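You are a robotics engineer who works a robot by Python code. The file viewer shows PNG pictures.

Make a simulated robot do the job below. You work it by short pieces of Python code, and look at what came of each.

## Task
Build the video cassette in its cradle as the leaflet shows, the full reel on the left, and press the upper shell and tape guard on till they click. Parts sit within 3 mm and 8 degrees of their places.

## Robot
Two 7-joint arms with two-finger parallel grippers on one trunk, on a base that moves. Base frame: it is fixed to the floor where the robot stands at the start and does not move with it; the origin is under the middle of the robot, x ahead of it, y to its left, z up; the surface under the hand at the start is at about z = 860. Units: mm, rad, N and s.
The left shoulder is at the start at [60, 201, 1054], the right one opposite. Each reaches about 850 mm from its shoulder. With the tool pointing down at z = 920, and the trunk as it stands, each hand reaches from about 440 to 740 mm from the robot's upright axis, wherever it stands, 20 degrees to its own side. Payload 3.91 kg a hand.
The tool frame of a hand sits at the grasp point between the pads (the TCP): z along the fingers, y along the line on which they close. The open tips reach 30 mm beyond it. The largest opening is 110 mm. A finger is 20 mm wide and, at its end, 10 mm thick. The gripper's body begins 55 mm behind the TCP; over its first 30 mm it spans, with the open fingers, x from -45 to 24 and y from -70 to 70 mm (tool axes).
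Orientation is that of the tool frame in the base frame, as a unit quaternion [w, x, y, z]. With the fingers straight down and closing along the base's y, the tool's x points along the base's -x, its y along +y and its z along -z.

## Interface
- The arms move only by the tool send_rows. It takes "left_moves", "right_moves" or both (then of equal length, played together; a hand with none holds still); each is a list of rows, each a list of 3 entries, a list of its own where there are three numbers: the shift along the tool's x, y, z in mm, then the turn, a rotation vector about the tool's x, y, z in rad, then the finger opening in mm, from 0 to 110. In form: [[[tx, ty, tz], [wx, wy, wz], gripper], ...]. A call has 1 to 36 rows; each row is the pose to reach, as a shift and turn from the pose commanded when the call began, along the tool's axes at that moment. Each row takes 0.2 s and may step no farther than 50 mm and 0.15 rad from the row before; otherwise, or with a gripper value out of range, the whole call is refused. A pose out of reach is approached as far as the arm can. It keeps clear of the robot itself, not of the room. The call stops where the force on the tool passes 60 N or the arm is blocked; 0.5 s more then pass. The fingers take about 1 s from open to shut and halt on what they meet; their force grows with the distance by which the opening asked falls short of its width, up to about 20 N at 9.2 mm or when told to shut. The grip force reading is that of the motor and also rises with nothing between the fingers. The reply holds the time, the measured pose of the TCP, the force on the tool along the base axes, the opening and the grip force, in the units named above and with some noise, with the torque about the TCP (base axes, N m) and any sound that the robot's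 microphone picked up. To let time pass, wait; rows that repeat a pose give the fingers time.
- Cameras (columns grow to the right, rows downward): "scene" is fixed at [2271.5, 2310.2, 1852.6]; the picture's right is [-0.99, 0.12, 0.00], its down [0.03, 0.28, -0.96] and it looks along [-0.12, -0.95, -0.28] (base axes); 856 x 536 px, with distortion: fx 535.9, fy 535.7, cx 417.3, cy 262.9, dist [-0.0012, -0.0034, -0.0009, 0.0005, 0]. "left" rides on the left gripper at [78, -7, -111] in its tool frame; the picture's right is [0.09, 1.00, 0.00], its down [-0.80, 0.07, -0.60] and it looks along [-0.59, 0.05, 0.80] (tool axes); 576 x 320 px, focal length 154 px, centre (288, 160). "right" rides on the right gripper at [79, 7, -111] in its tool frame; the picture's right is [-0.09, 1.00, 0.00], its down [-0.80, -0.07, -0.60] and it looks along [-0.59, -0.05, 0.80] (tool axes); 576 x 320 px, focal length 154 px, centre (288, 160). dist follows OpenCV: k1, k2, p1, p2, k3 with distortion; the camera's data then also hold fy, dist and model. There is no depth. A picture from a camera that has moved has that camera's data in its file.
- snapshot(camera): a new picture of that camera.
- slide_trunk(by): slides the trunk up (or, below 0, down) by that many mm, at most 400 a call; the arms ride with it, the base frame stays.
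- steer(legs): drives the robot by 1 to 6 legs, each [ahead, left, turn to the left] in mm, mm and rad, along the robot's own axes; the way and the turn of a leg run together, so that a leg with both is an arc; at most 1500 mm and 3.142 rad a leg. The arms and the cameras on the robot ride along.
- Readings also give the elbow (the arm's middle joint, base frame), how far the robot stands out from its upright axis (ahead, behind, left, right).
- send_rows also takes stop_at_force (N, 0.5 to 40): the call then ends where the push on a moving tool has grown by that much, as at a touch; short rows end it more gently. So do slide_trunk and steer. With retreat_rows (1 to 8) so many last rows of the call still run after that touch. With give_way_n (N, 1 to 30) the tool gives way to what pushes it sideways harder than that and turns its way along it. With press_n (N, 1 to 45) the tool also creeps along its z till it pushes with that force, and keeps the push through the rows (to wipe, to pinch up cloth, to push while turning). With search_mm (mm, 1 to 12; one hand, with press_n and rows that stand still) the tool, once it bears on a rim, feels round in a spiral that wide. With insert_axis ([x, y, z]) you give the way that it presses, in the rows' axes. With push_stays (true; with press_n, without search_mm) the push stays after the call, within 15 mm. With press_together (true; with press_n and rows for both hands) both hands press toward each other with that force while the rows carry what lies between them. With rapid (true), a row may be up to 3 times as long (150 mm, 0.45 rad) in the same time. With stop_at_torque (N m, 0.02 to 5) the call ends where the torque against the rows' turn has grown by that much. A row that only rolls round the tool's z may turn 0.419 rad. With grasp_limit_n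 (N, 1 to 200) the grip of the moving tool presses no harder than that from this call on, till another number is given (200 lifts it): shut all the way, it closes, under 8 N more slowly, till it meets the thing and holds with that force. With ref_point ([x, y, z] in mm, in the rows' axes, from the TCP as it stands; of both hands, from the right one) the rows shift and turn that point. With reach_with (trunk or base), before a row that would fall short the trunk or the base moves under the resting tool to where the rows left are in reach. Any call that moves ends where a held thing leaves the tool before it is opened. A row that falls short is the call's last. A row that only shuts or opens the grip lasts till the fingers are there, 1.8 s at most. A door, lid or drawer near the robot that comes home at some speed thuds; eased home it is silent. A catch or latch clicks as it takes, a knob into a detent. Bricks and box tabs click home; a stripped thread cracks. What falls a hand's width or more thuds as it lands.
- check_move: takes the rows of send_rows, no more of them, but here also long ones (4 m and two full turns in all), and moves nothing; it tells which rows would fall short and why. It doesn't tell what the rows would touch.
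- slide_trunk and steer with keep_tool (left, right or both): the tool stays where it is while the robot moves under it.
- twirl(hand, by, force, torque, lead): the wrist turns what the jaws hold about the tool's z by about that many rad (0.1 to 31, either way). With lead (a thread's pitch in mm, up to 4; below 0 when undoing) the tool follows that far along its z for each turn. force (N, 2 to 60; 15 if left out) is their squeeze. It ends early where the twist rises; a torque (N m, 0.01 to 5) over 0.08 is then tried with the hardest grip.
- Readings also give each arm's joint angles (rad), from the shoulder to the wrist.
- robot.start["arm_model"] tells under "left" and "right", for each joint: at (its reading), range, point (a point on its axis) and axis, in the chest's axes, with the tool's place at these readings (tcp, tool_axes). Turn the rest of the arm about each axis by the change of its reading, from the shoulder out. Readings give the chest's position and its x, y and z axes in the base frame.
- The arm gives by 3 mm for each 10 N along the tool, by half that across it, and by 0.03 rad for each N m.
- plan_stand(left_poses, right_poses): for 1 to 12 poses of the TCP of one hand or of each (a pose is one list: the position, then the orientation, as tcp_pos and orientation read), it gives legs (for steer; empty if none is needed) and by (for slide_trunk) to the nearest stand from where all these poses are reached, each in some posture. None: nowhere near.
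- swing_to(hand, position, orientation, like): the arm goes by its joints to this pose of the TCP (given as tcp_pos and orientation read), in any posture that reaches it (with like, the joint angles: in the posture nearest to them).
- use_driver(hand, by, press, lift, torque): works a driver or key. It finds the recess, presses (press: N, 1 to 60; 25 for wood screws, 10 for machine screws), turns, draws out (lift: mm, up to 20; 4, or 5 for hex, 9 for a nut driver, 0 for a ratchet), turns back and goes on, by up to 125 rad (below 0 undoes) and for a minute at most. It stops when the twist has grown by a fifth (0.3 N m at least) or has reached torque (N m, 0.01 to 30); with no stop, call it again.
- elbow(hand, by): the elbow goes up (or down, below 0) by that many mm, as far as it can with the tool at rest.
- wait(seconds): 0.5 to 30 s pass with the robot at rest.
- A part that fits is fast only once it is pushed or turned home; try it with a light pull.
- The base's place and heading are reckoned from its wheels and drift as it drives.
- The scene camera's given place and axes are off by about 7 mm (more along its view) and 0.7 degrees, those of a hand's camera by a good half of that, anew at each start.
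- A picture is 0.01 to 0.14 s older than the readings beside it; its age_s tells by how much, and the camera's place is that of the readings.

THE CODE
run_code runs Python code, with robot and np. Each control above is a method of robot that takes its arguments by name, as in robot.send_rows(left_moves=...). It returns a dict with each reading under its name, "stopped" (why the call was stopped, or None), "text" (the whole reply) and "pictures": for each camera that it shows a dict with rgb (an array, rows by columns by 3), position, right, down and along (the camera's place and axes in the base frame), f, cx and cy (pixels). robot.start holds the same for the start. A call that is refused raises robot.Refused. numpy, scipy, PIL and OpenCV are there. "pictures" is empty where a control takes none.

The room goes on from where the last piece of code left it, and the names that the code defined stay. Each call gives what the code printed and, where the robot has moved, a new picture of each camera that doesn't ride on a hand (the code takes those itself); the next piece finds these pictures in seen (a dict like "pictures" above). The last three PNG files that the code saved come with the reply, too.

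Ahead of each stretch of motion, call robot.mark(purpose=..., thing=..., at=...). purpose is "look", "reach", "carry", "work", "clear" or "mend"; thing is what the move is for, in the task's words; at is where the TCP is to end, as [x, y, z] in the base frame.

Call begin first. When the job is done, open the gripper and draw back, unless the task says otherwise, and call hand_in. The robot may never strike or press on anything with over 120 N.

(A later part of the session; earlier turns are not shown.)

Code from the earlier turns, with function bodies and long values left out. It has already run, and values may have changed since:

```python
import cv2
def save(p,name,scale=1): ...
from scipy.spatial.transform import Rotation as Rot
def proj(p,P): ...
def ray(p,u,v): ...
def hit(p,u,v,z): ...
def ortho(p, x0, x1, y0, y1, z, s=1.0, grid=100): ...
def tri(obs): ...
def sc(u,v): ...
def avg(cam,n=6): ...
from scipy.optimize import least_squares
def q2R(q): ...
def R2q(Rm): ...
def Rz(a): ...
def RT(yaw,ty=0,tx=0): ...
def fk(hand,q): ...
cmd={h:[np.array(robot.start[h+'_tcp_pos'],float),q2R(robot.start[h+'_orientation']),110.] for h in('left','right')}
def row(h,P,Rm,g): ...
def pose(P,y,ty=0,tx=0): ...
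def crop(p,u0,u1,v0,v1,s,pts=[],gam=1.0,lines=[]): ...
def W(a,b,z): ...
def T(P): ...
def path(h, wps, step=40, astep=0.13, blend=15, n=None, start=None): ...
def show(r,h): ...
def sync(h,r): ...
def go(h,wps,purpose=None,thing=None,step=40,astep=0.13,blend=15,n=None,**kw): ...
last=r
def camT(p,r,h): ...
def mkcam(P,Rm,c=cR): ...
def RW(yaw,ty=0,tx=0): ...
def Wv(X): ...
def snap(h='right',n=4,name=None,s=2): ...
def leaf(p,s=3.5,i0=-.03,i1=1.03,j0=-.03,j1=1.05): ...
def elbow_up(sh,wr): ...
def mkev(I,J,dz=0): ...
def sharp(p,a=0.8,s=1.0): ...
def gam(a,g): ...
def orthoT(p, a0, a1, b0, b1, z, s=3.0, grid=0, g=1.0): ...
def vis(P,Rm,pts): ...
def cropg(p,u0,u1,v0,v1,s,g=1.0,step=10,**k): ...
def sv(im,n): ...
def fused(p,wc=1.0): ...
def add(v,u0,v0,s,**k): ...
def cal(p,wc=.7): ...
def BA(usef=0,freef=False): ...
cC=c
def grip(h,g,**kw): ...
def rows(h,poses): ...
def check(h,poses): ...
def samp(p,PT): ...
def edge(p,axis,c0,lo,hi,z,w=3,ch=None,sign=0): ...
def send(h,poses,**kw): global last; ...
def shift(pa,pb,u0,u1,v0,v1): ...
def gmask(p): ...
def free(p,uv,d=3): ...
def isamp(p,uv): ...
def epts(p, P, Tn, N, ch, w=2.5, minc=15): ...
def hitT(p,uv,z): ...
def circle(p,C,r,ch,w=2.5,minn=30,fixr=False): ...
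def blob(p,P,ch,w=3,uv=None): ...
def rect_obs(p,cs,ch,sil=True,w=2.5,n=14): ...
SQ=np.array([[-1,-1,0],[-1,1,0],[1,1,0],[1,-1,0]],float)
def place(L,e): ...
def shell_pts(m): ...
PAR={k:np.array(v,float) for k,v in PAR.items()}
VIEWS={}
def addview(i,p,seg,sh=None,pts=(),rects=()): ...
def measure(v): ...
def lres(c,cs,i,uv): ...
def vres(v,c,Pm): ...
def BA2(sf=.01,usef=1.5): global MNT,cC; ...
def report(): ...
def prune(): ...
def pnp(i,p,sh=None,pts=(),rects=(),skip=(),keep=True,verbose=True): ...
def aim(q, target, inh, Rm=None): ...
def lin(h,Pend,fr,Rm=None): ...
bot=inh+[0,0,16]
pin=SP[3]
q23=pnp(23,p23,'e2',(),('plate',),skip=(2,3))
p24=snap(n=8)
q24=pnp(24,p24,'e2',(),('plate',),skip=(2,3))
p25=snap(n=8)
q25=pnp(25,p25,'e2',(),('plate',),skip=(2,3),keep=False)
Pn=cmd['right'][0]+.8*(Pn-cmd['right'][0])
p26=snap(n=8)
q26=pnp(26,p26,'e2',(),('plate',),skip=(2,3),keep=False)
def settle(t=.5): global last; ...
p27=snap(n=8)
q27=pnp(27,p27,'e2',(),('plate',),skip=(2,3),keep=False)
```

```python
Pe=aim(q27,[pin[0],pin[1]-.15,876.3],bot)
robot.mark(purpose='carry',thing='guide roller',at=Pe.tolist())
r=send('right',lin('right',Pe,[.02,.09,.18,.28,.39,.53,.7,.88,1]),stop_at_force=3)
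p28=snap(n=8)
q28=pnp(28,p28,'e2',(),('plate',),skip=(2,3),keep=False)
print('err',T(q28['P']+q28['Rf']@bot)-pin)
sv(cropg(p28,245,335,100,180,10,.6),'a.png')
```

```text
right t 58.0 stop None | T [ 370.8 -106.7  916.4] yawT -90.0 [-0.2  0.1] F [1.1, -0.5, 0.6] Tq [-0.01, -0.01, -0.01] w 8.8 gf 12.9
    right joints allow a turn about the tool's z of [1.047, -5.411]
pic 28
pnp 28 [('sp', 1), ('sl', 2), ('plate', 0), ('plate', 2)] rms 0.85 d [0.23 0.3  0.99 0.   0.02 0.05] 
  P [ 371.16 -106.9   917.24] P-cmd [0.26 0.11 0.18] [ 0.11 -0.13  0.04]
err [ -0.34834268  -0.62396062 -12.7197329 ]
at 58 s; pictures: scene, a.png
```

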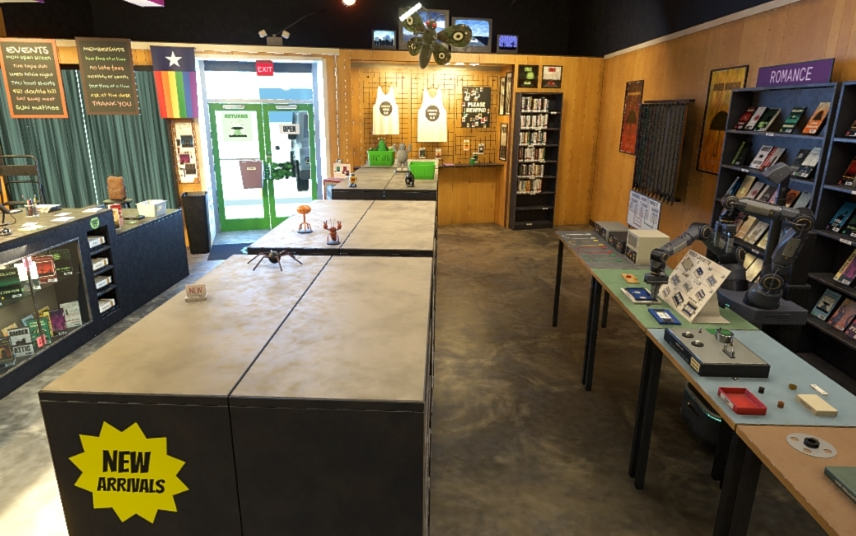

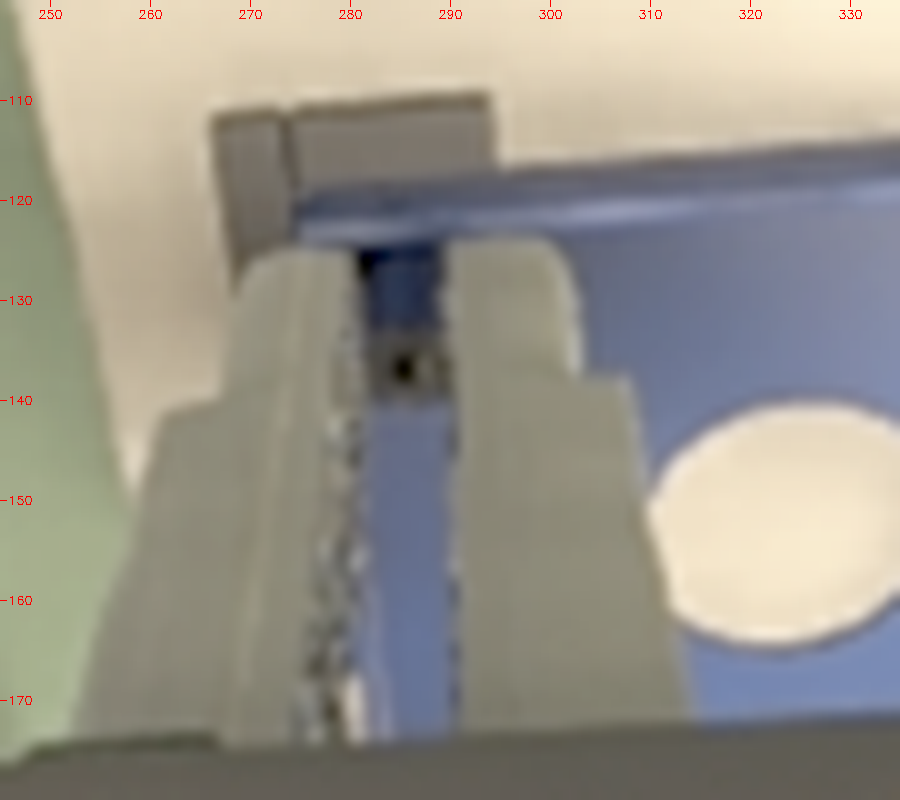

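```python
c0=T(cmd['right'][0])
robot.mark(purpose='clear',thing='guide roller',at=W(c0[0],c0[1],955).tolist())
r=grip('right',24)
p29=snap(n=8);sv(cropg(p29,245,335,100,180,10,.6),'a.png')
prune();BA2()
for k in PAR: print(k,PAR[k].round(2))
SP=place(shell_pts(PAR['m']),PAR['e2'])
sv(np.hstack([orthoT(VIEWS[i]['q'],315,355,-503,-458,881,12,5,1) for i in(2,8,20)]),'b.png')
def orthoL(p,e,a0,a1,b0,b1,z,s=12,grid=5,g=1.):
    A=a0+(np.arange(int((a1-a0)*s))+.5)/s;B=b0+(np.arange(int((b1-b0)*s))+.5)/s
    P=Wv(place(np.stack(np.broadcast_arrays(A[:,None],B[None,:],z),-1),e))
    uv=np.nan_to_num(proj(p,P),nan=-100).astype(np.float32)-.5
    im=np.ascontiguousarray(gam(cv2.remap(p['rgb'],uv[...,0],uv[...,1],cv2.INTER_LANCZOS4),g))
    for x in range(int(np.ceil(a0/grid)*grid),int(a1),grid):
        r=int((x-a0)*s);cv2.putText(im,str(x),(2,r+4),0,0.35,(255,0,0),1)
        for y in range(int(np.ceil(b0/grid)*grid),int(b1),grid):
            cv2.circle(im,(int((y-b0)*s),r),1,(255,0,255),-1);cv2.putText(im,str(y),(int((y-b0)*s)-10,12),0,0.35,(255,0,0),1)
    return im
sv(np.vstack([np.hstack([orthoL(VIEWS[i]['q'],PAR[VIEWS[i]['sh']],-55,-25,-22,22,-3,16,5,.8) for i in ii]) for ii in((5,6),(16,11))]),'c.png')
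```

```text
right t 58.8 stop None | T [ 370.9 -106.9  916.5] yawT -90.0 [-0.   0.2] F [0.1, -0.8, 0.7] Tq [0.03, 0.03, -0.02] w 23.8 gf 0.2
    left_mean force [-0.24, 0.09, 0.04]
    right_mean force [0.13, 0.04, -0.05]
    right joints allow a turn about the tool's z of [1.047, -5.411]
pic 29
mount [-8.07  1.69  1.9  -0.22  0.07 -0.43  0.  ] [0.25 0.25 0.68 0.05 0.06 0.06 0.01] cost 155.70238395456613 1003
m [ 50.32  92.27   1.73  45.11 -10.16 -40.5   80.25   4.23  40.73   8.     3.01]
e0 [ 222.14 -532.76  870.77  184.43]
e1 [ 229.85 -596.12  870.75  182.33]
e2 [ 412.15 -186.86  884.89   -0.2 ]
tray [ 355.37 -518.17  866.15   -5.36   35.07   85.25]
plate [ 410.45 -187.18  872.05   -0.24   74.82  115.14]
F [ 217.3  -341.89  877.61]
E [  81.59 -375.02  877.6 ]
r1 [ 341.45 -577.27  882.36]
r2 [ 356.2  -447.07  882.36]
k1 [ 368.4  -531.08  880.09]
k2 [ 356.3  -520.53  880.08]
at 59 s; pictures: scene, a.png, b.png, c.png
```

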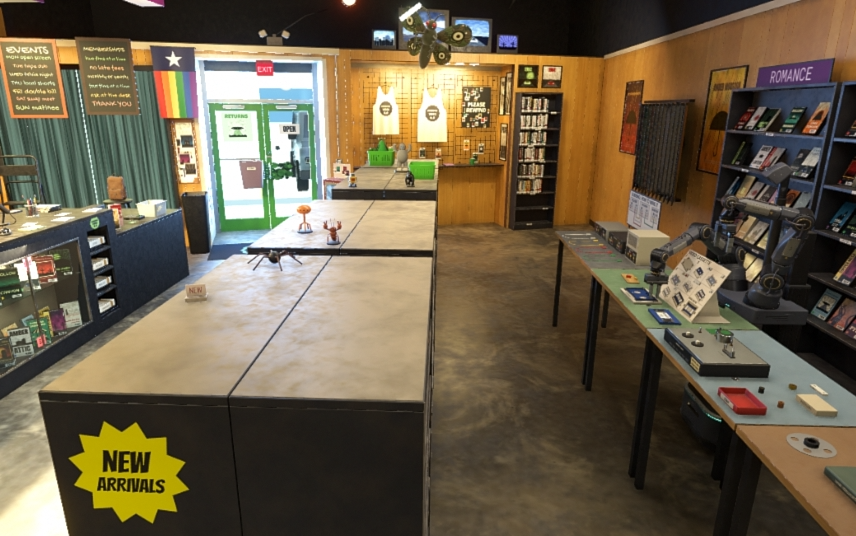

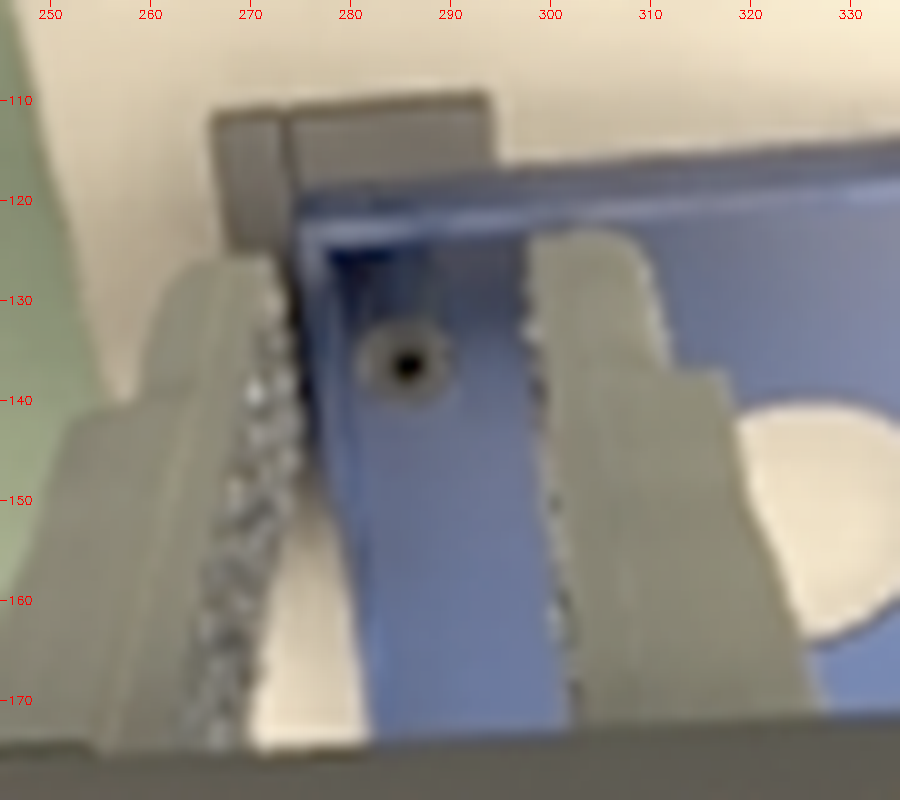

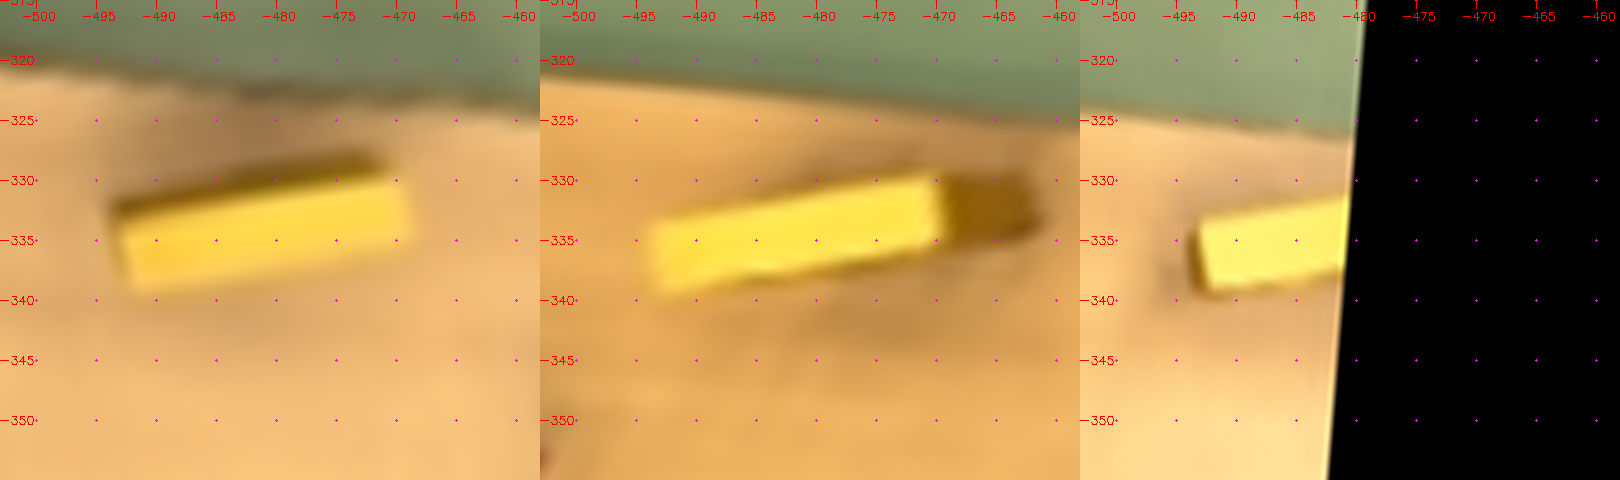

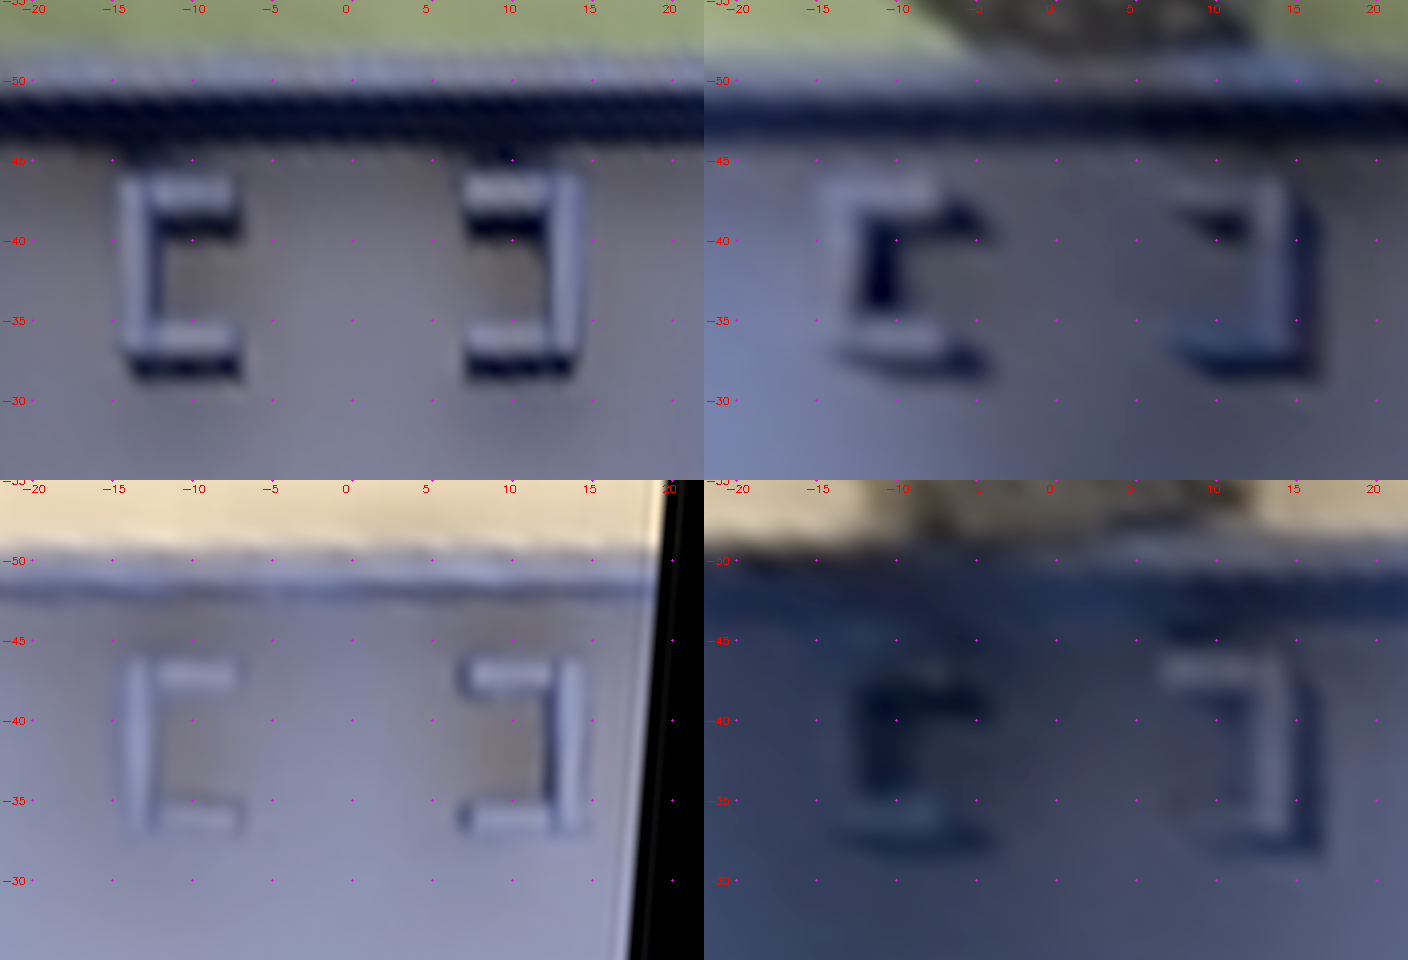

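```python
PAR['yel']=np.array([334.4,-481,882.2,9.5,3,12])
_measure=measure
def measure(v):
    rc=v['rects'];v['rects']=tuple(n for n in rc if n in('tray','plate'));_measure(v);v['rects']=rc
    if 'yel' in rc:
        e=PAR['yel'];cs=place(SQ*[e[4],e[5],0],e);m=cs.mean(0)
        for i in range(4):
            A,B=cs[i],cs[(i+1)%4];t=(B-A)/np.linalg.norm(B-A);N=(A+B)/2-m;N/=np.linalg.norm(N)
            uv=epts(v['q'],A+(np.linspace(.12,.88,7) if i%2==0 else np.linspace(.38,.62,4))[:,None]*(B-A),t,N,(0,1,0),2)
            if len(uv): v['O'].append(('yel',i,uv))
for i in(2,8,20,21):
    VIEWS[i]['rects']+=('yel',);measure(VIEWS[i])
e=PAR['yel'];off=np.array([.6,.6,-.4]);tg=e[:3]+[0,0,24.6+22]-off
r=go('right',[(W(c0[0],c0[1],955),None,24),(W(tg[0]+3,tg[1]+30,952),RW(-81),22),(W(*tg),RW(-80.5),22)],'reach','yellow block',blend=12,step=40)
p30=snap(n=8)
q30=pnp(30,p30,None,('k1','k2'),('tray','yel'))
prune();BA2();print(PAR['yel'],T(q30['P']))
sv(cropg(p30,235,345,90,180,10,1),'a.png')
```

```text
right t 62.3 stop None | T [ 335.1 -481.4  927.3] yawT -80.8 [0.2 0.2] F [0.0, 0.3, -0.2] Tq [-0.03, 0.02, 0.0] w 23.8 gf 0.1
    right joints allow a turn about the tool's z of [2.443, -4.712]
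pic 30
pnp 30 [('tray', 0), ('tray', 2), ('yel', 0), ('yel', 1), ('yel', 2), ('yel', 3)] rms 0.54 d [-0.5  -0.13  0.04 -0.   -0.   -0.02] 
  P [ 334.93 -481.29  927.94] P-cmd [ 1.13  0.31 -1.26] [ 0.16  0.13 -0.29]
drop 2 ('pt', 'r2') [-15.2   9.1]
mount [-8.03  1.63  1.87 -0.22  0.08 -0.44  0.  ] [0.24 0.25 0.68 0.05 0.05 0.05 0.01] cost 164.77370814574687 1103
[ 334.46696939 -480.97634424  881.90664288   10.1379651     2.88382162   12.01088673] [ 334.99686315 -481.17615994  927.88602228]
at 62 s; pictures: scene, a.png
```

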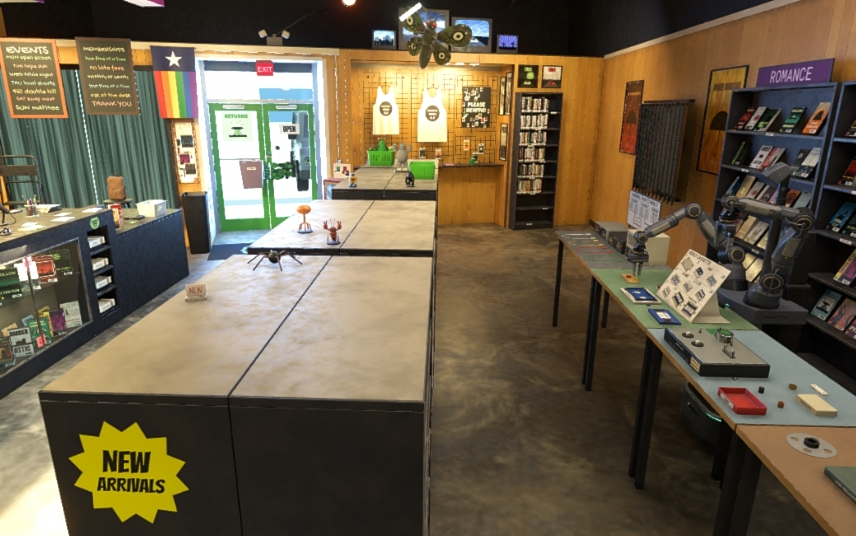

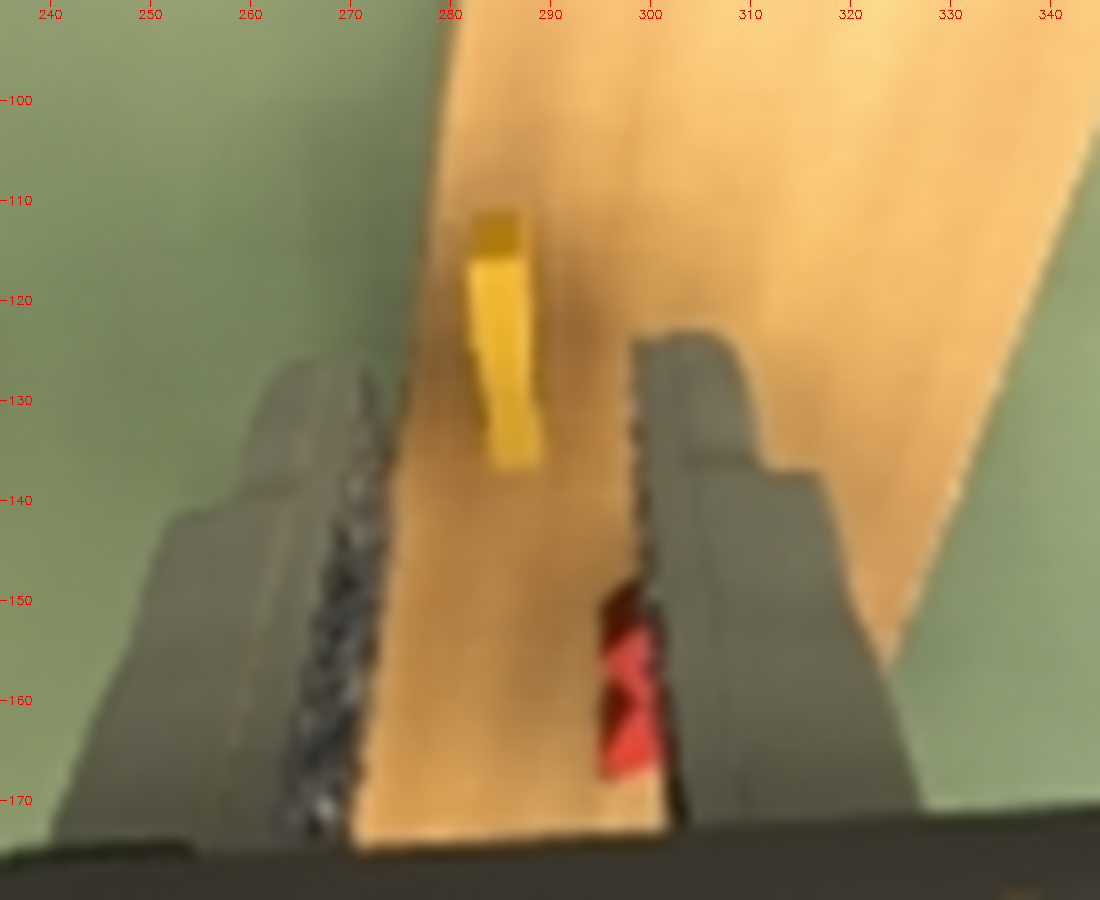

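```python
def Rcmd(q,Rwant): return cmd['right'][1]@q['Rf'].T@Rwant
e=PAR['yel'];Rm=RW(-90+e[3]+.2)
r=go('right',[(aim(q30,e[:3],np.array([0,0,24.6]),Rm),Rm,18)],'reach','yellow block',step=10)
p31=snap(n=8)
q31=pnp(31,p31,None,(),('tray','yel'))
inh=q31['Rf'].T@(Wv(e[:3])-q31['P']);print('in tool',inh)
a=cropg(p31,245,335,100,180,8,.8)
if abs(inh[:2]).max()<2 and sum(o[0]=='yel' for o in VIEWS[31]['O'])>=2:
    r=grip('right',0,grasp_limit_n=16)
    p32=snap(n=8);q32=pnp(32,p32,None,(),('tray',),keep=False)
    a=np.hstack([a,cropg(p32,245,335,100,180,8,.8)])
sv(a,'a.png')
```

```text
right t 63.5 stop None | T [ 333.7 -480.7  906.7] yawT -79.8 [0.2 0.2] F [0.2, 0.1, -0.3] Tq [0.01, 0.02, 0.03] w 17.8 gf 0.0
    right joints allow a turn about the tool's z of [2.443, -4.712]
pic 31
pnp 31 [('tray', 0), ('tray', 2), ('yel', 0), ('yel', 1), ('yel', 2)] rms 0.64 d [-0.11  0.16 -0.26  0.    0.01  0.  ] 
  P [ 334.04 -480.81  906.56] P-cmd [ 0.7   0.65 -1.26] [ 0.22  0.2  -0.13]
in tool [-0.32996865  0.4731245  24.64636708]
right t 64.5 stop None | T [ 333.3 -480.8  908. ] yawT -79.8 [-0.2  0.2] F [-0.7, -0.2, 0.9] Tq [0.01, -0.02, -0.01] w 5.4 gf 18.9
    left_mean force [-0.03, 0.11, -0.07]
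    right_mean force [0.12, 0.05, 0.03]
    right joints allow a turn about the tool's z of [2.443, -4.712]
pic 32
pnp 32 [('tray', 2)] rms 0.25 d [-0.17  0.04 -0.08 -0.    0.01  0.01] 
  P [ 333.3  -481.64  907.87] P-cmd [-0.04 -0.17  0.04] [ 0.14 -0.09 -0.1 ]
at 65 s; pictures: scene, a.png
```

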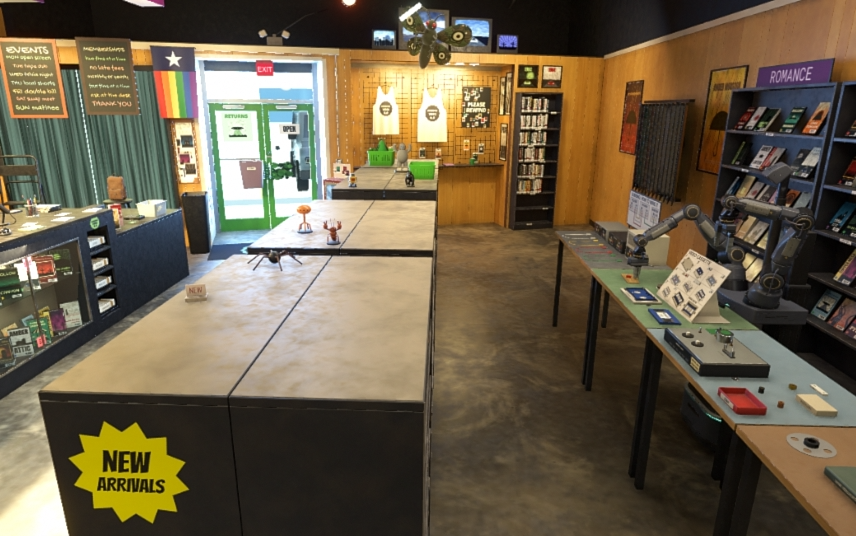

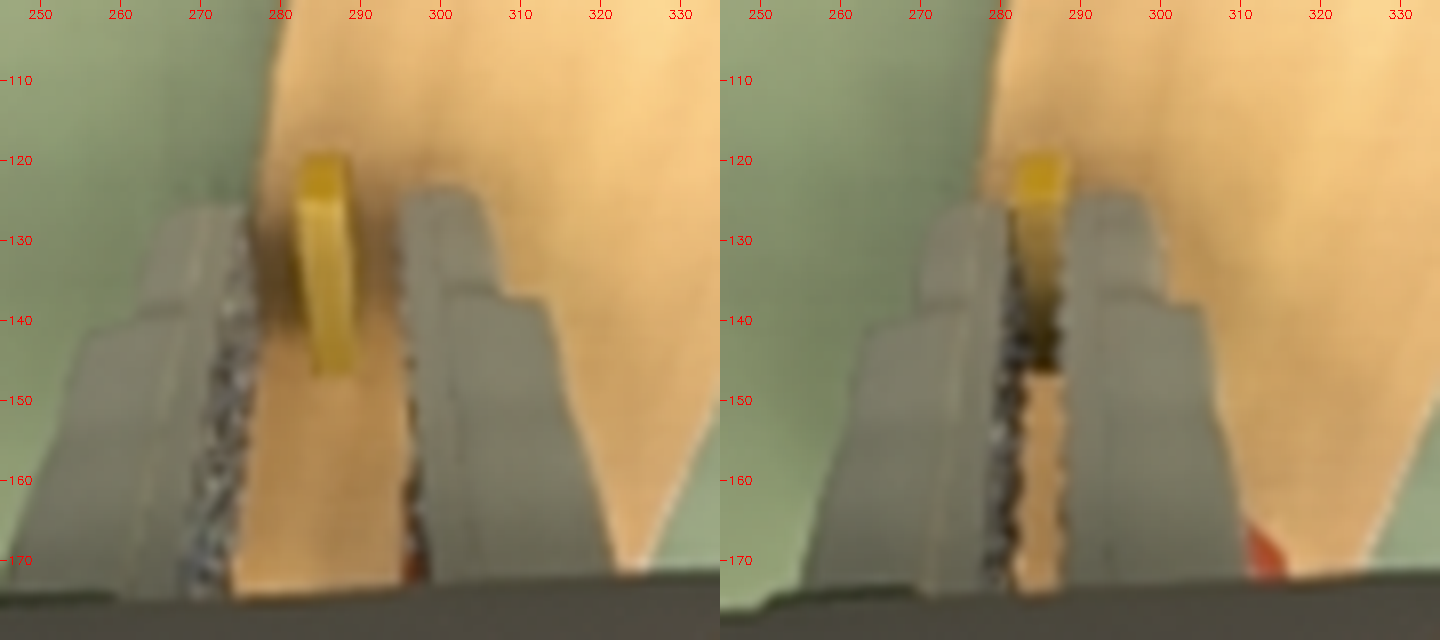

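```python
def relpose(qa,pb,PT):
    uv=proj(qa,Wv(PT));ok=free(qa,uv,5)&free(pb,uv,5);PT=PT[ok];Ia=isamp(qa,uv[ok]);Ia=Ia[:,0]-Ia[:,1]
    def f(x):
        c=mkcam(qa['P']+x[:3],Rot.from_rotvec(np.radians(x[3:6])).as_matrix()@qa['Rf'],cC);Ib=isamp(pb,proj(c,Wv(PT)))
        return np.r_[((Ib[:,0]-Ib[:,1])*(1+x[6])+x[7]-Ia)/6,x[3:6]/.05]
    s=least_squares(f,np.zeros(8),loss='soft_l1',diff_step=None);return s.x
g=np.array([[a,b,0] for a in np.arange(-40,41,1.) for b in np.arange(0,92,1.) if abs(a)>30 or b>80])
x=relpose(q31,p32,place(g,PAR['tray']));print(x.round(2),q31['Rf'].T@x[:3])
inh=q31['Rf'].T@(Wv(e[:3])-q31['P']-x[:3]);inh[1]=0;print(inh)
bot=inh+[0,0,16]
c=mkcam(np.zeros(3),np.eye(3),cC);print(proj(c,[bot+[12,0,0],inh+[12,0,0],inh-[12,0,0]]))
pk=place([-38.4,0,-3],PAR['e2']);off=np.array([.4,1.0,0]);tg=pk+[0,-inh[0],bot[2]+9]-off
c0=T(cmd['right'][0]);Rm=RW(-90+PAR['e2'][3]+.1)
r=go('right',[(W(c0[0],c0[1],948),None,0),(W(tg[0],tg[1]-30,956),Rm,0),(W(*tg),None,0)],'carry','yellow block',blend=12,step=35)
settle()
p33=snap(n=8)
q33=pnp(33,p33,'e2',(),(),skip=(2,3),keep=False)
print('err',T(q33['P']+q33['Rf']@bot)-pk)
def outline(q,pts): return [Wv(np.r_[pts,pts[:1]])]
sv(cropg(q33,245,335,100,180,10,.7),'a.png')
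sv(cropg(q33,200,420,0,190,6,.8,pts=list(Wv(SP))),'b.png')
```

```text
[-0.08 -0.13  0.75 -0.   -0.01 -0.04  0.   -0.3 ] [-0.12285556 -0.08640687 -0.75268499]
[-0.2071131   0.         25.39905207]
[[284.9042664  118.05126069]
 [284.56211696 124.60787934]
 [286.79187402 146.61419933]]
right t 67.9 stop None | T [ 373.4 -187.5  931.8] yawT -90.0 [0.1 0.1] F [-0.5, -0.1, 0.4] Tq [-0.01, -0.02, 0.02] w 5.4 gf 18.9
    right joints allow a turn about the tool's z of [1.396, -5.411]
meanF [-0.37, 0.38, -0.19]
pic 33
pnp 33 [('sp', 0), ('sp', 1), ('sp', 4), ('sp', 5), ('sl', 0), ('sl', 1), ('sl', 2)] rms 0.58 d [ 0.76  0.79  0.8  -0.01 -0.03  0.  ] 
  P [ 374.72 -186.45  931.74] P-cmd [ 1.38  1.05 -0.61] [-0.04  0.05  0.17]
err [0.94865578 0.00985105 8.38524857]
at 68 s; pictures: scene, a.png, b.png
```

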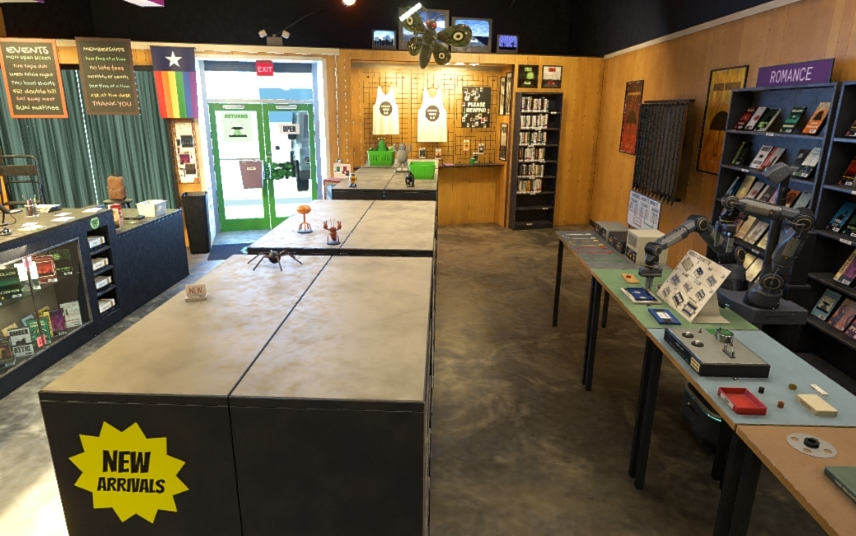

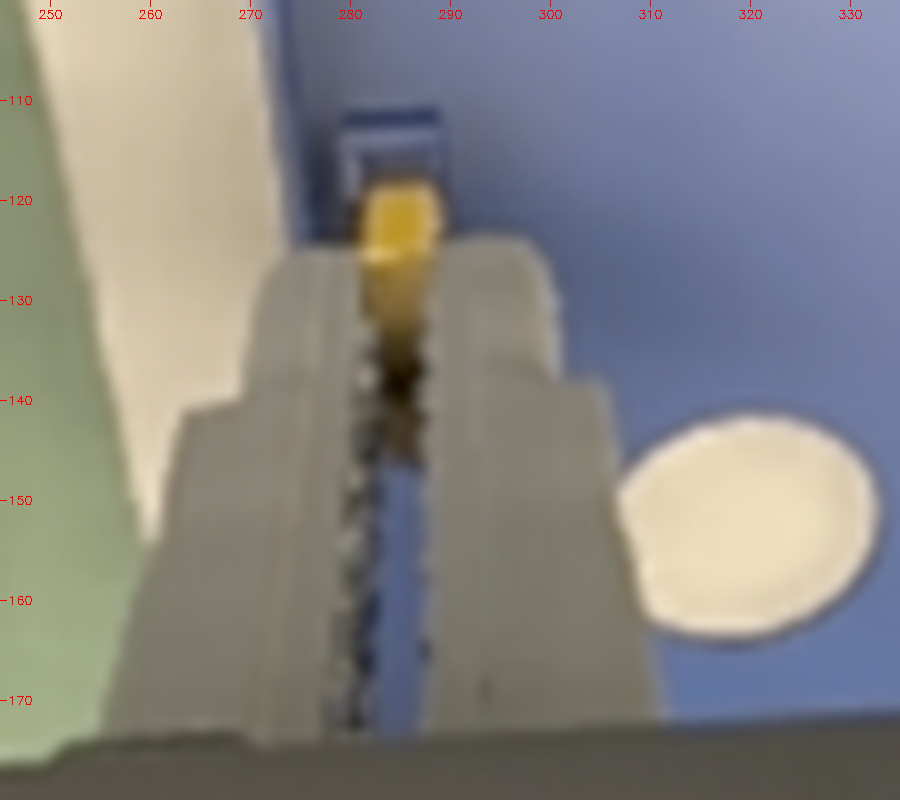

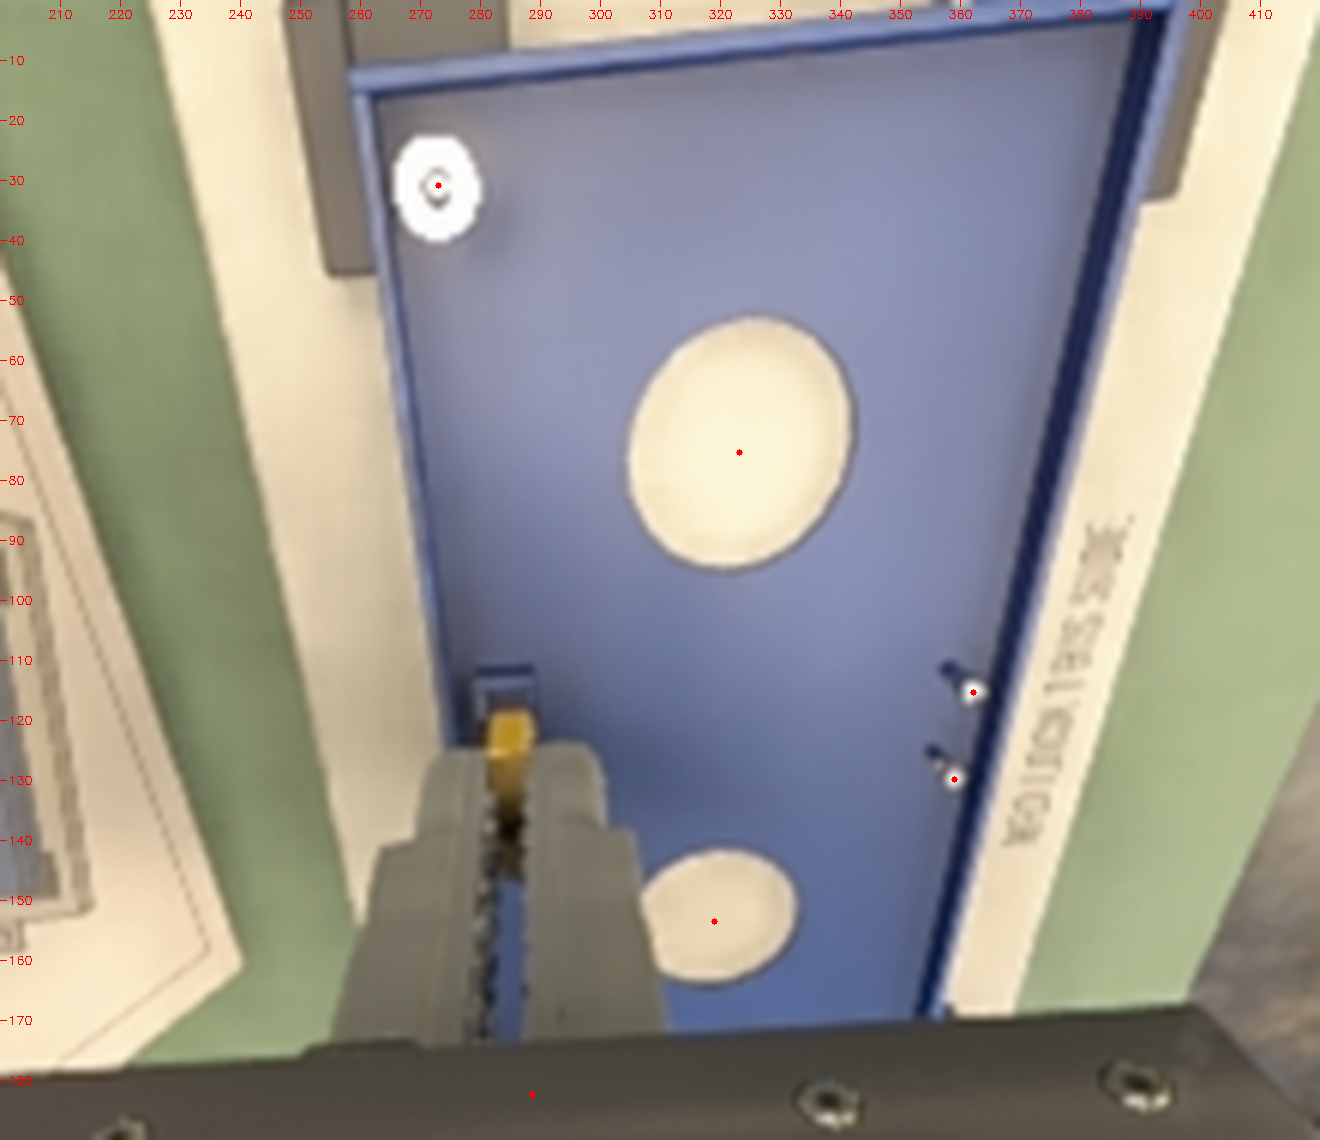

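```python
r=go('right',[(aim(q33,pk+[0,0.1,1.3],bot),None,0)],'carry','yellow block',step=3.5)
p34=snap(n=8)
q34=pnp(34,p34,'e2',(),(),skip=(2,3),keep=False)
err=T(q34['P']+q34['Rf']@bot)-pk;print('err',err)
a=cropg(q34,255,315,100,160,12,.7)
if abs(err[:2]).max()<.9:
    Pe=aim(q34,[pk[0],pk[1]+.1,875.6],bot)
    r=send('right',lin('right',Pe,[.1,.28,.5,.76,1]),stop_at_force=3)
    p35=snap(n=8)
    q35=pnp(35,p35,'e2',(),(),skip=(2,3),keep=False)
    print('err',T(q35['P']+q35['Rf']@bot)-pk)
    a=np.hstack([a,cropg(q35,255,315,100,160,12,.7)])
sv(a,'a.png')
```

```text
right t 69.4 stop None | T [ 373.9 -186.7  924.7] yawT -90.0 [ 0.1 -0.1] F [-0.5, 0.7, -0.8] Tq [0.02, -0.01, 0.0] w 5.4 gf 18.3
    right joints allow a turn about the tool's z of [1.396, -5.411]
pic 34
pnp 34 [('sp', 0), ('sp', 1), ('sp', 4), ('sp', 5), ('sl', 0), ('sl', 1), ('sl', 2)] rms 0.69 d [ 0.4   0.84  0.49 -0.02 -0.02 -0.01] 
  P [ 373.99 -186.44  925.53] P-cmd [1.61 0.96 0.26] [-0.07  0.03  0.18]
err [0.24833041 0.00142371 2.17467959]
right t 70.8 stop stopped in row 4 (right hand): the force on the tool changed by as much as was asked; the commanded pose now lies on the row's line, as far along as the tool got | T [ 372.5 -187.7  923. ] yawT -90.0 [0.1 0.1] F [-1.1, -0.3, 0.0] Tq [-0.01, 0.0, -0.01] w 5.4 gf 18.7
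    right joints allow a turn about the tool's z of [1.396, -5.411]
    stopped in row 4 (right hand) the force on the tool changed by as much as was asked; the commanded pose now lies on the row's line, as far along as the tool got
pic 35
pnp 35 [('sp', 0), ('sp', 1), ('sp', 4), ('sp', 5), ('sl', 0), ('sl', 1), ('sl', 2)] rms 0.60 d [ 0.54  0.06 -0.15 -0.04 -0.01  0.02] 
  P [ 373.48 -187.48  923.16] P-cmd [ 1.34 -0.17  0.16] [-0.05  0.06  0.2 ]
err [-0.29519692 -1.0247757  -0.18924004]
at 71 s; pictures: scene, a.png
```

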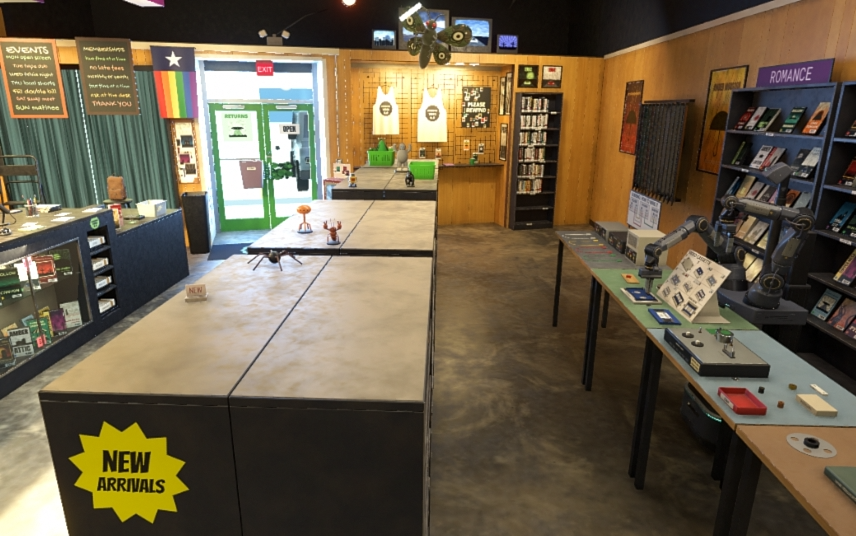

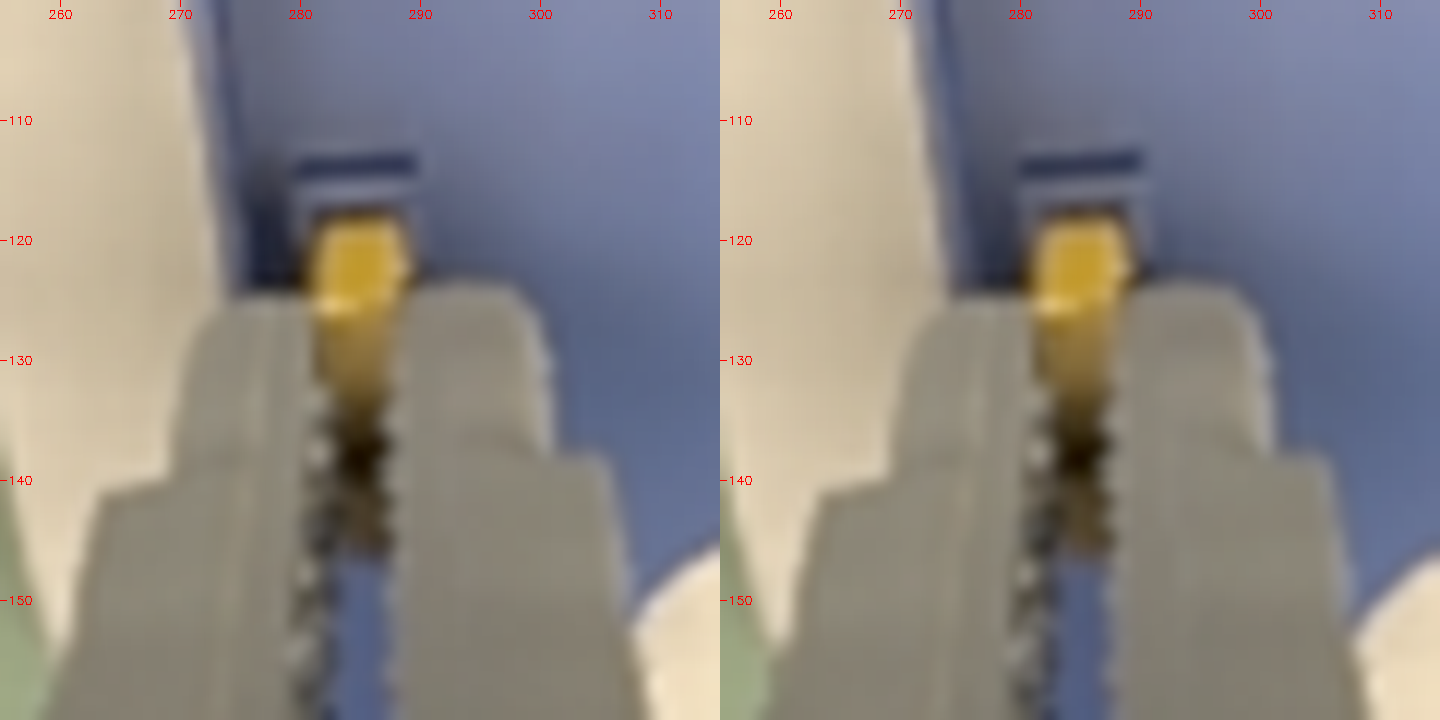

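```python
Pn=aim(q35,pk+[0,0.2,.35],bot)
robot.mark(purpose='mend',thing='yellow block',at=Pn.tolist())
r=send('right',[(Pn,cmd['right'][1],0)],stop_at_force=3)
p36=snap(n=8)
q36=pnp(36,p36,'e2',(),(),skip=(2,3),keep=False)
err=T(q36['P']+q36['Rf']@bot)-pk;print('err',err)
a=cropg(q36,255,315,100,160,12,.7)
if abs(err[:2]).max()<.8:
    Pe=aim(q36,[pk[0],pk[1]+.1,875.6],bot);Pe[:2]=(Pe[:2]+cmd['right'][0][:2])/2
    robot.mark(purpose='carry',thing='yellow block',at=Pe.tolist())
    r=send('right',lin('right',Pe,[.16,.36,.58,.8,1]),stop_at_force=3)
    p37=snap(n=8)
    q37=pnp(37,p37,'e2',(),(),skip=(2,3),keep=False)
    print('err',T(q37['P']+q37['Rf']@bot)-pk)
    a=np.hstack([a,cropg(q37,255,315,100,160,12,.7)])
sv(a,'a.png')
```

```text
right t 71.3 stop None | T [ 372.9 -185.   923.3] yawT -90.0 [ 0.1 -0.1] F [-0.1, -0.4, -0.7] Tq [-0.01, 0.02, -0.04] w 5.4 gf 19.2
    right joints allow a turn about the tool's z of [1.396, -5.411]
pic 36
pnp 36 [('sp', 0), ('sp', 1), ('sp', 4), ('sp', 5), ('sl', 0), ('sl', 1), ('sl', 2)] rms 0.60 d [-0.01 -0.32 -0.02 -0.03 -0.01 -0.02] 
  P [ 373.42 -185.32  923.7 ] P-cmd [0.99 0.75 0.16] [-0.12  0.08  0.19]
err [-0.35414611  1.07659121  0.35078558]
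at 71 s; pictures: scene, a.png
```

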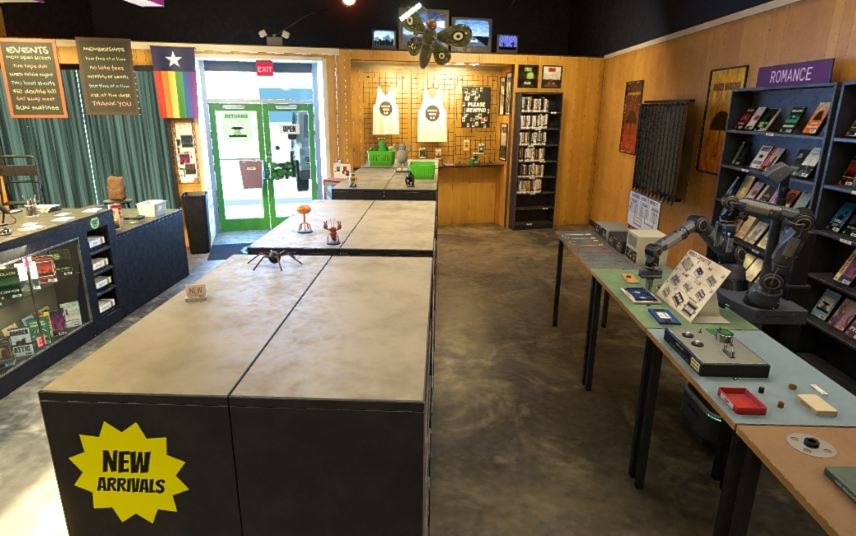

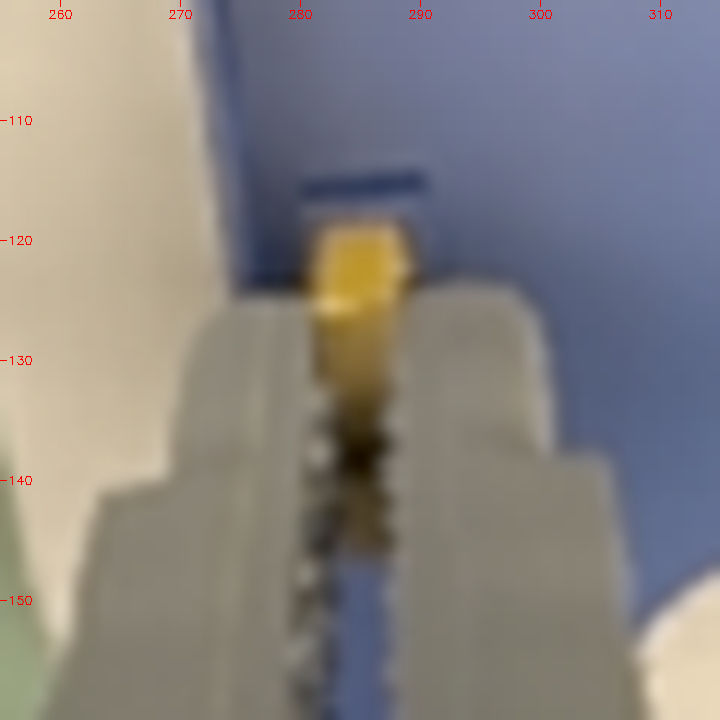

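```python
c0=T(cmd['right'][0]);Rm=cmd['right'][1]
seq=[(.1,-.5,-.6),(.15,-.9,-1.1),(.15,-1.2,-1.6),(.1,-1.1,-2.4),(.1,-1,-3.8),(.1,-1,-5.3),(.1,-1,-6.4)]
robot.mark(purpose='carry',thing='yellow block',at=Wv(c0+seq[-1]).tolist())
r=send('right',[(Wv(c0+d),Rm,0) for d in seq],stop_at_force=6)
p37=snap(n=8)
q37=pnp(37,p37,'e2',(),(),skip=(2,3),keep=False)
print('err',T(q37['P']+q37['Rf']@bot)-pk)
sv(cropg(q37,255,315,100,160,12,.7),'a.png')
```

```text
right t 73.2 stop None | T [ 374.2 -186.6  917.5] yawT -90.0 [ 0.1 -0.1] F [-0.6, -0.7, 0.2] Tq [-0.02, -0.01, -0.02] w 5.4 gf 19.0
    right joints allow a turn about the tool's z of [1.396, -5.411]
pic 37
pnp 37 [('sp', 0), ('sp', 1), ('sp', 4), ('sp', 5), ('sl', 0), ('sl', 1), ('sl', 2)] rms 0.71 d [-0.78  0.23 -0.12 -0.03  0.01 -0.02] 
  P [ 373.44 -186.31  916.86] P-cmd [ 0.91  0.77 -0.28] [-0.05  0.12  0.12]
err [-0.37217639  0.13429611 -6.48861446]
at 73 s; pictures: scene, a.png
```

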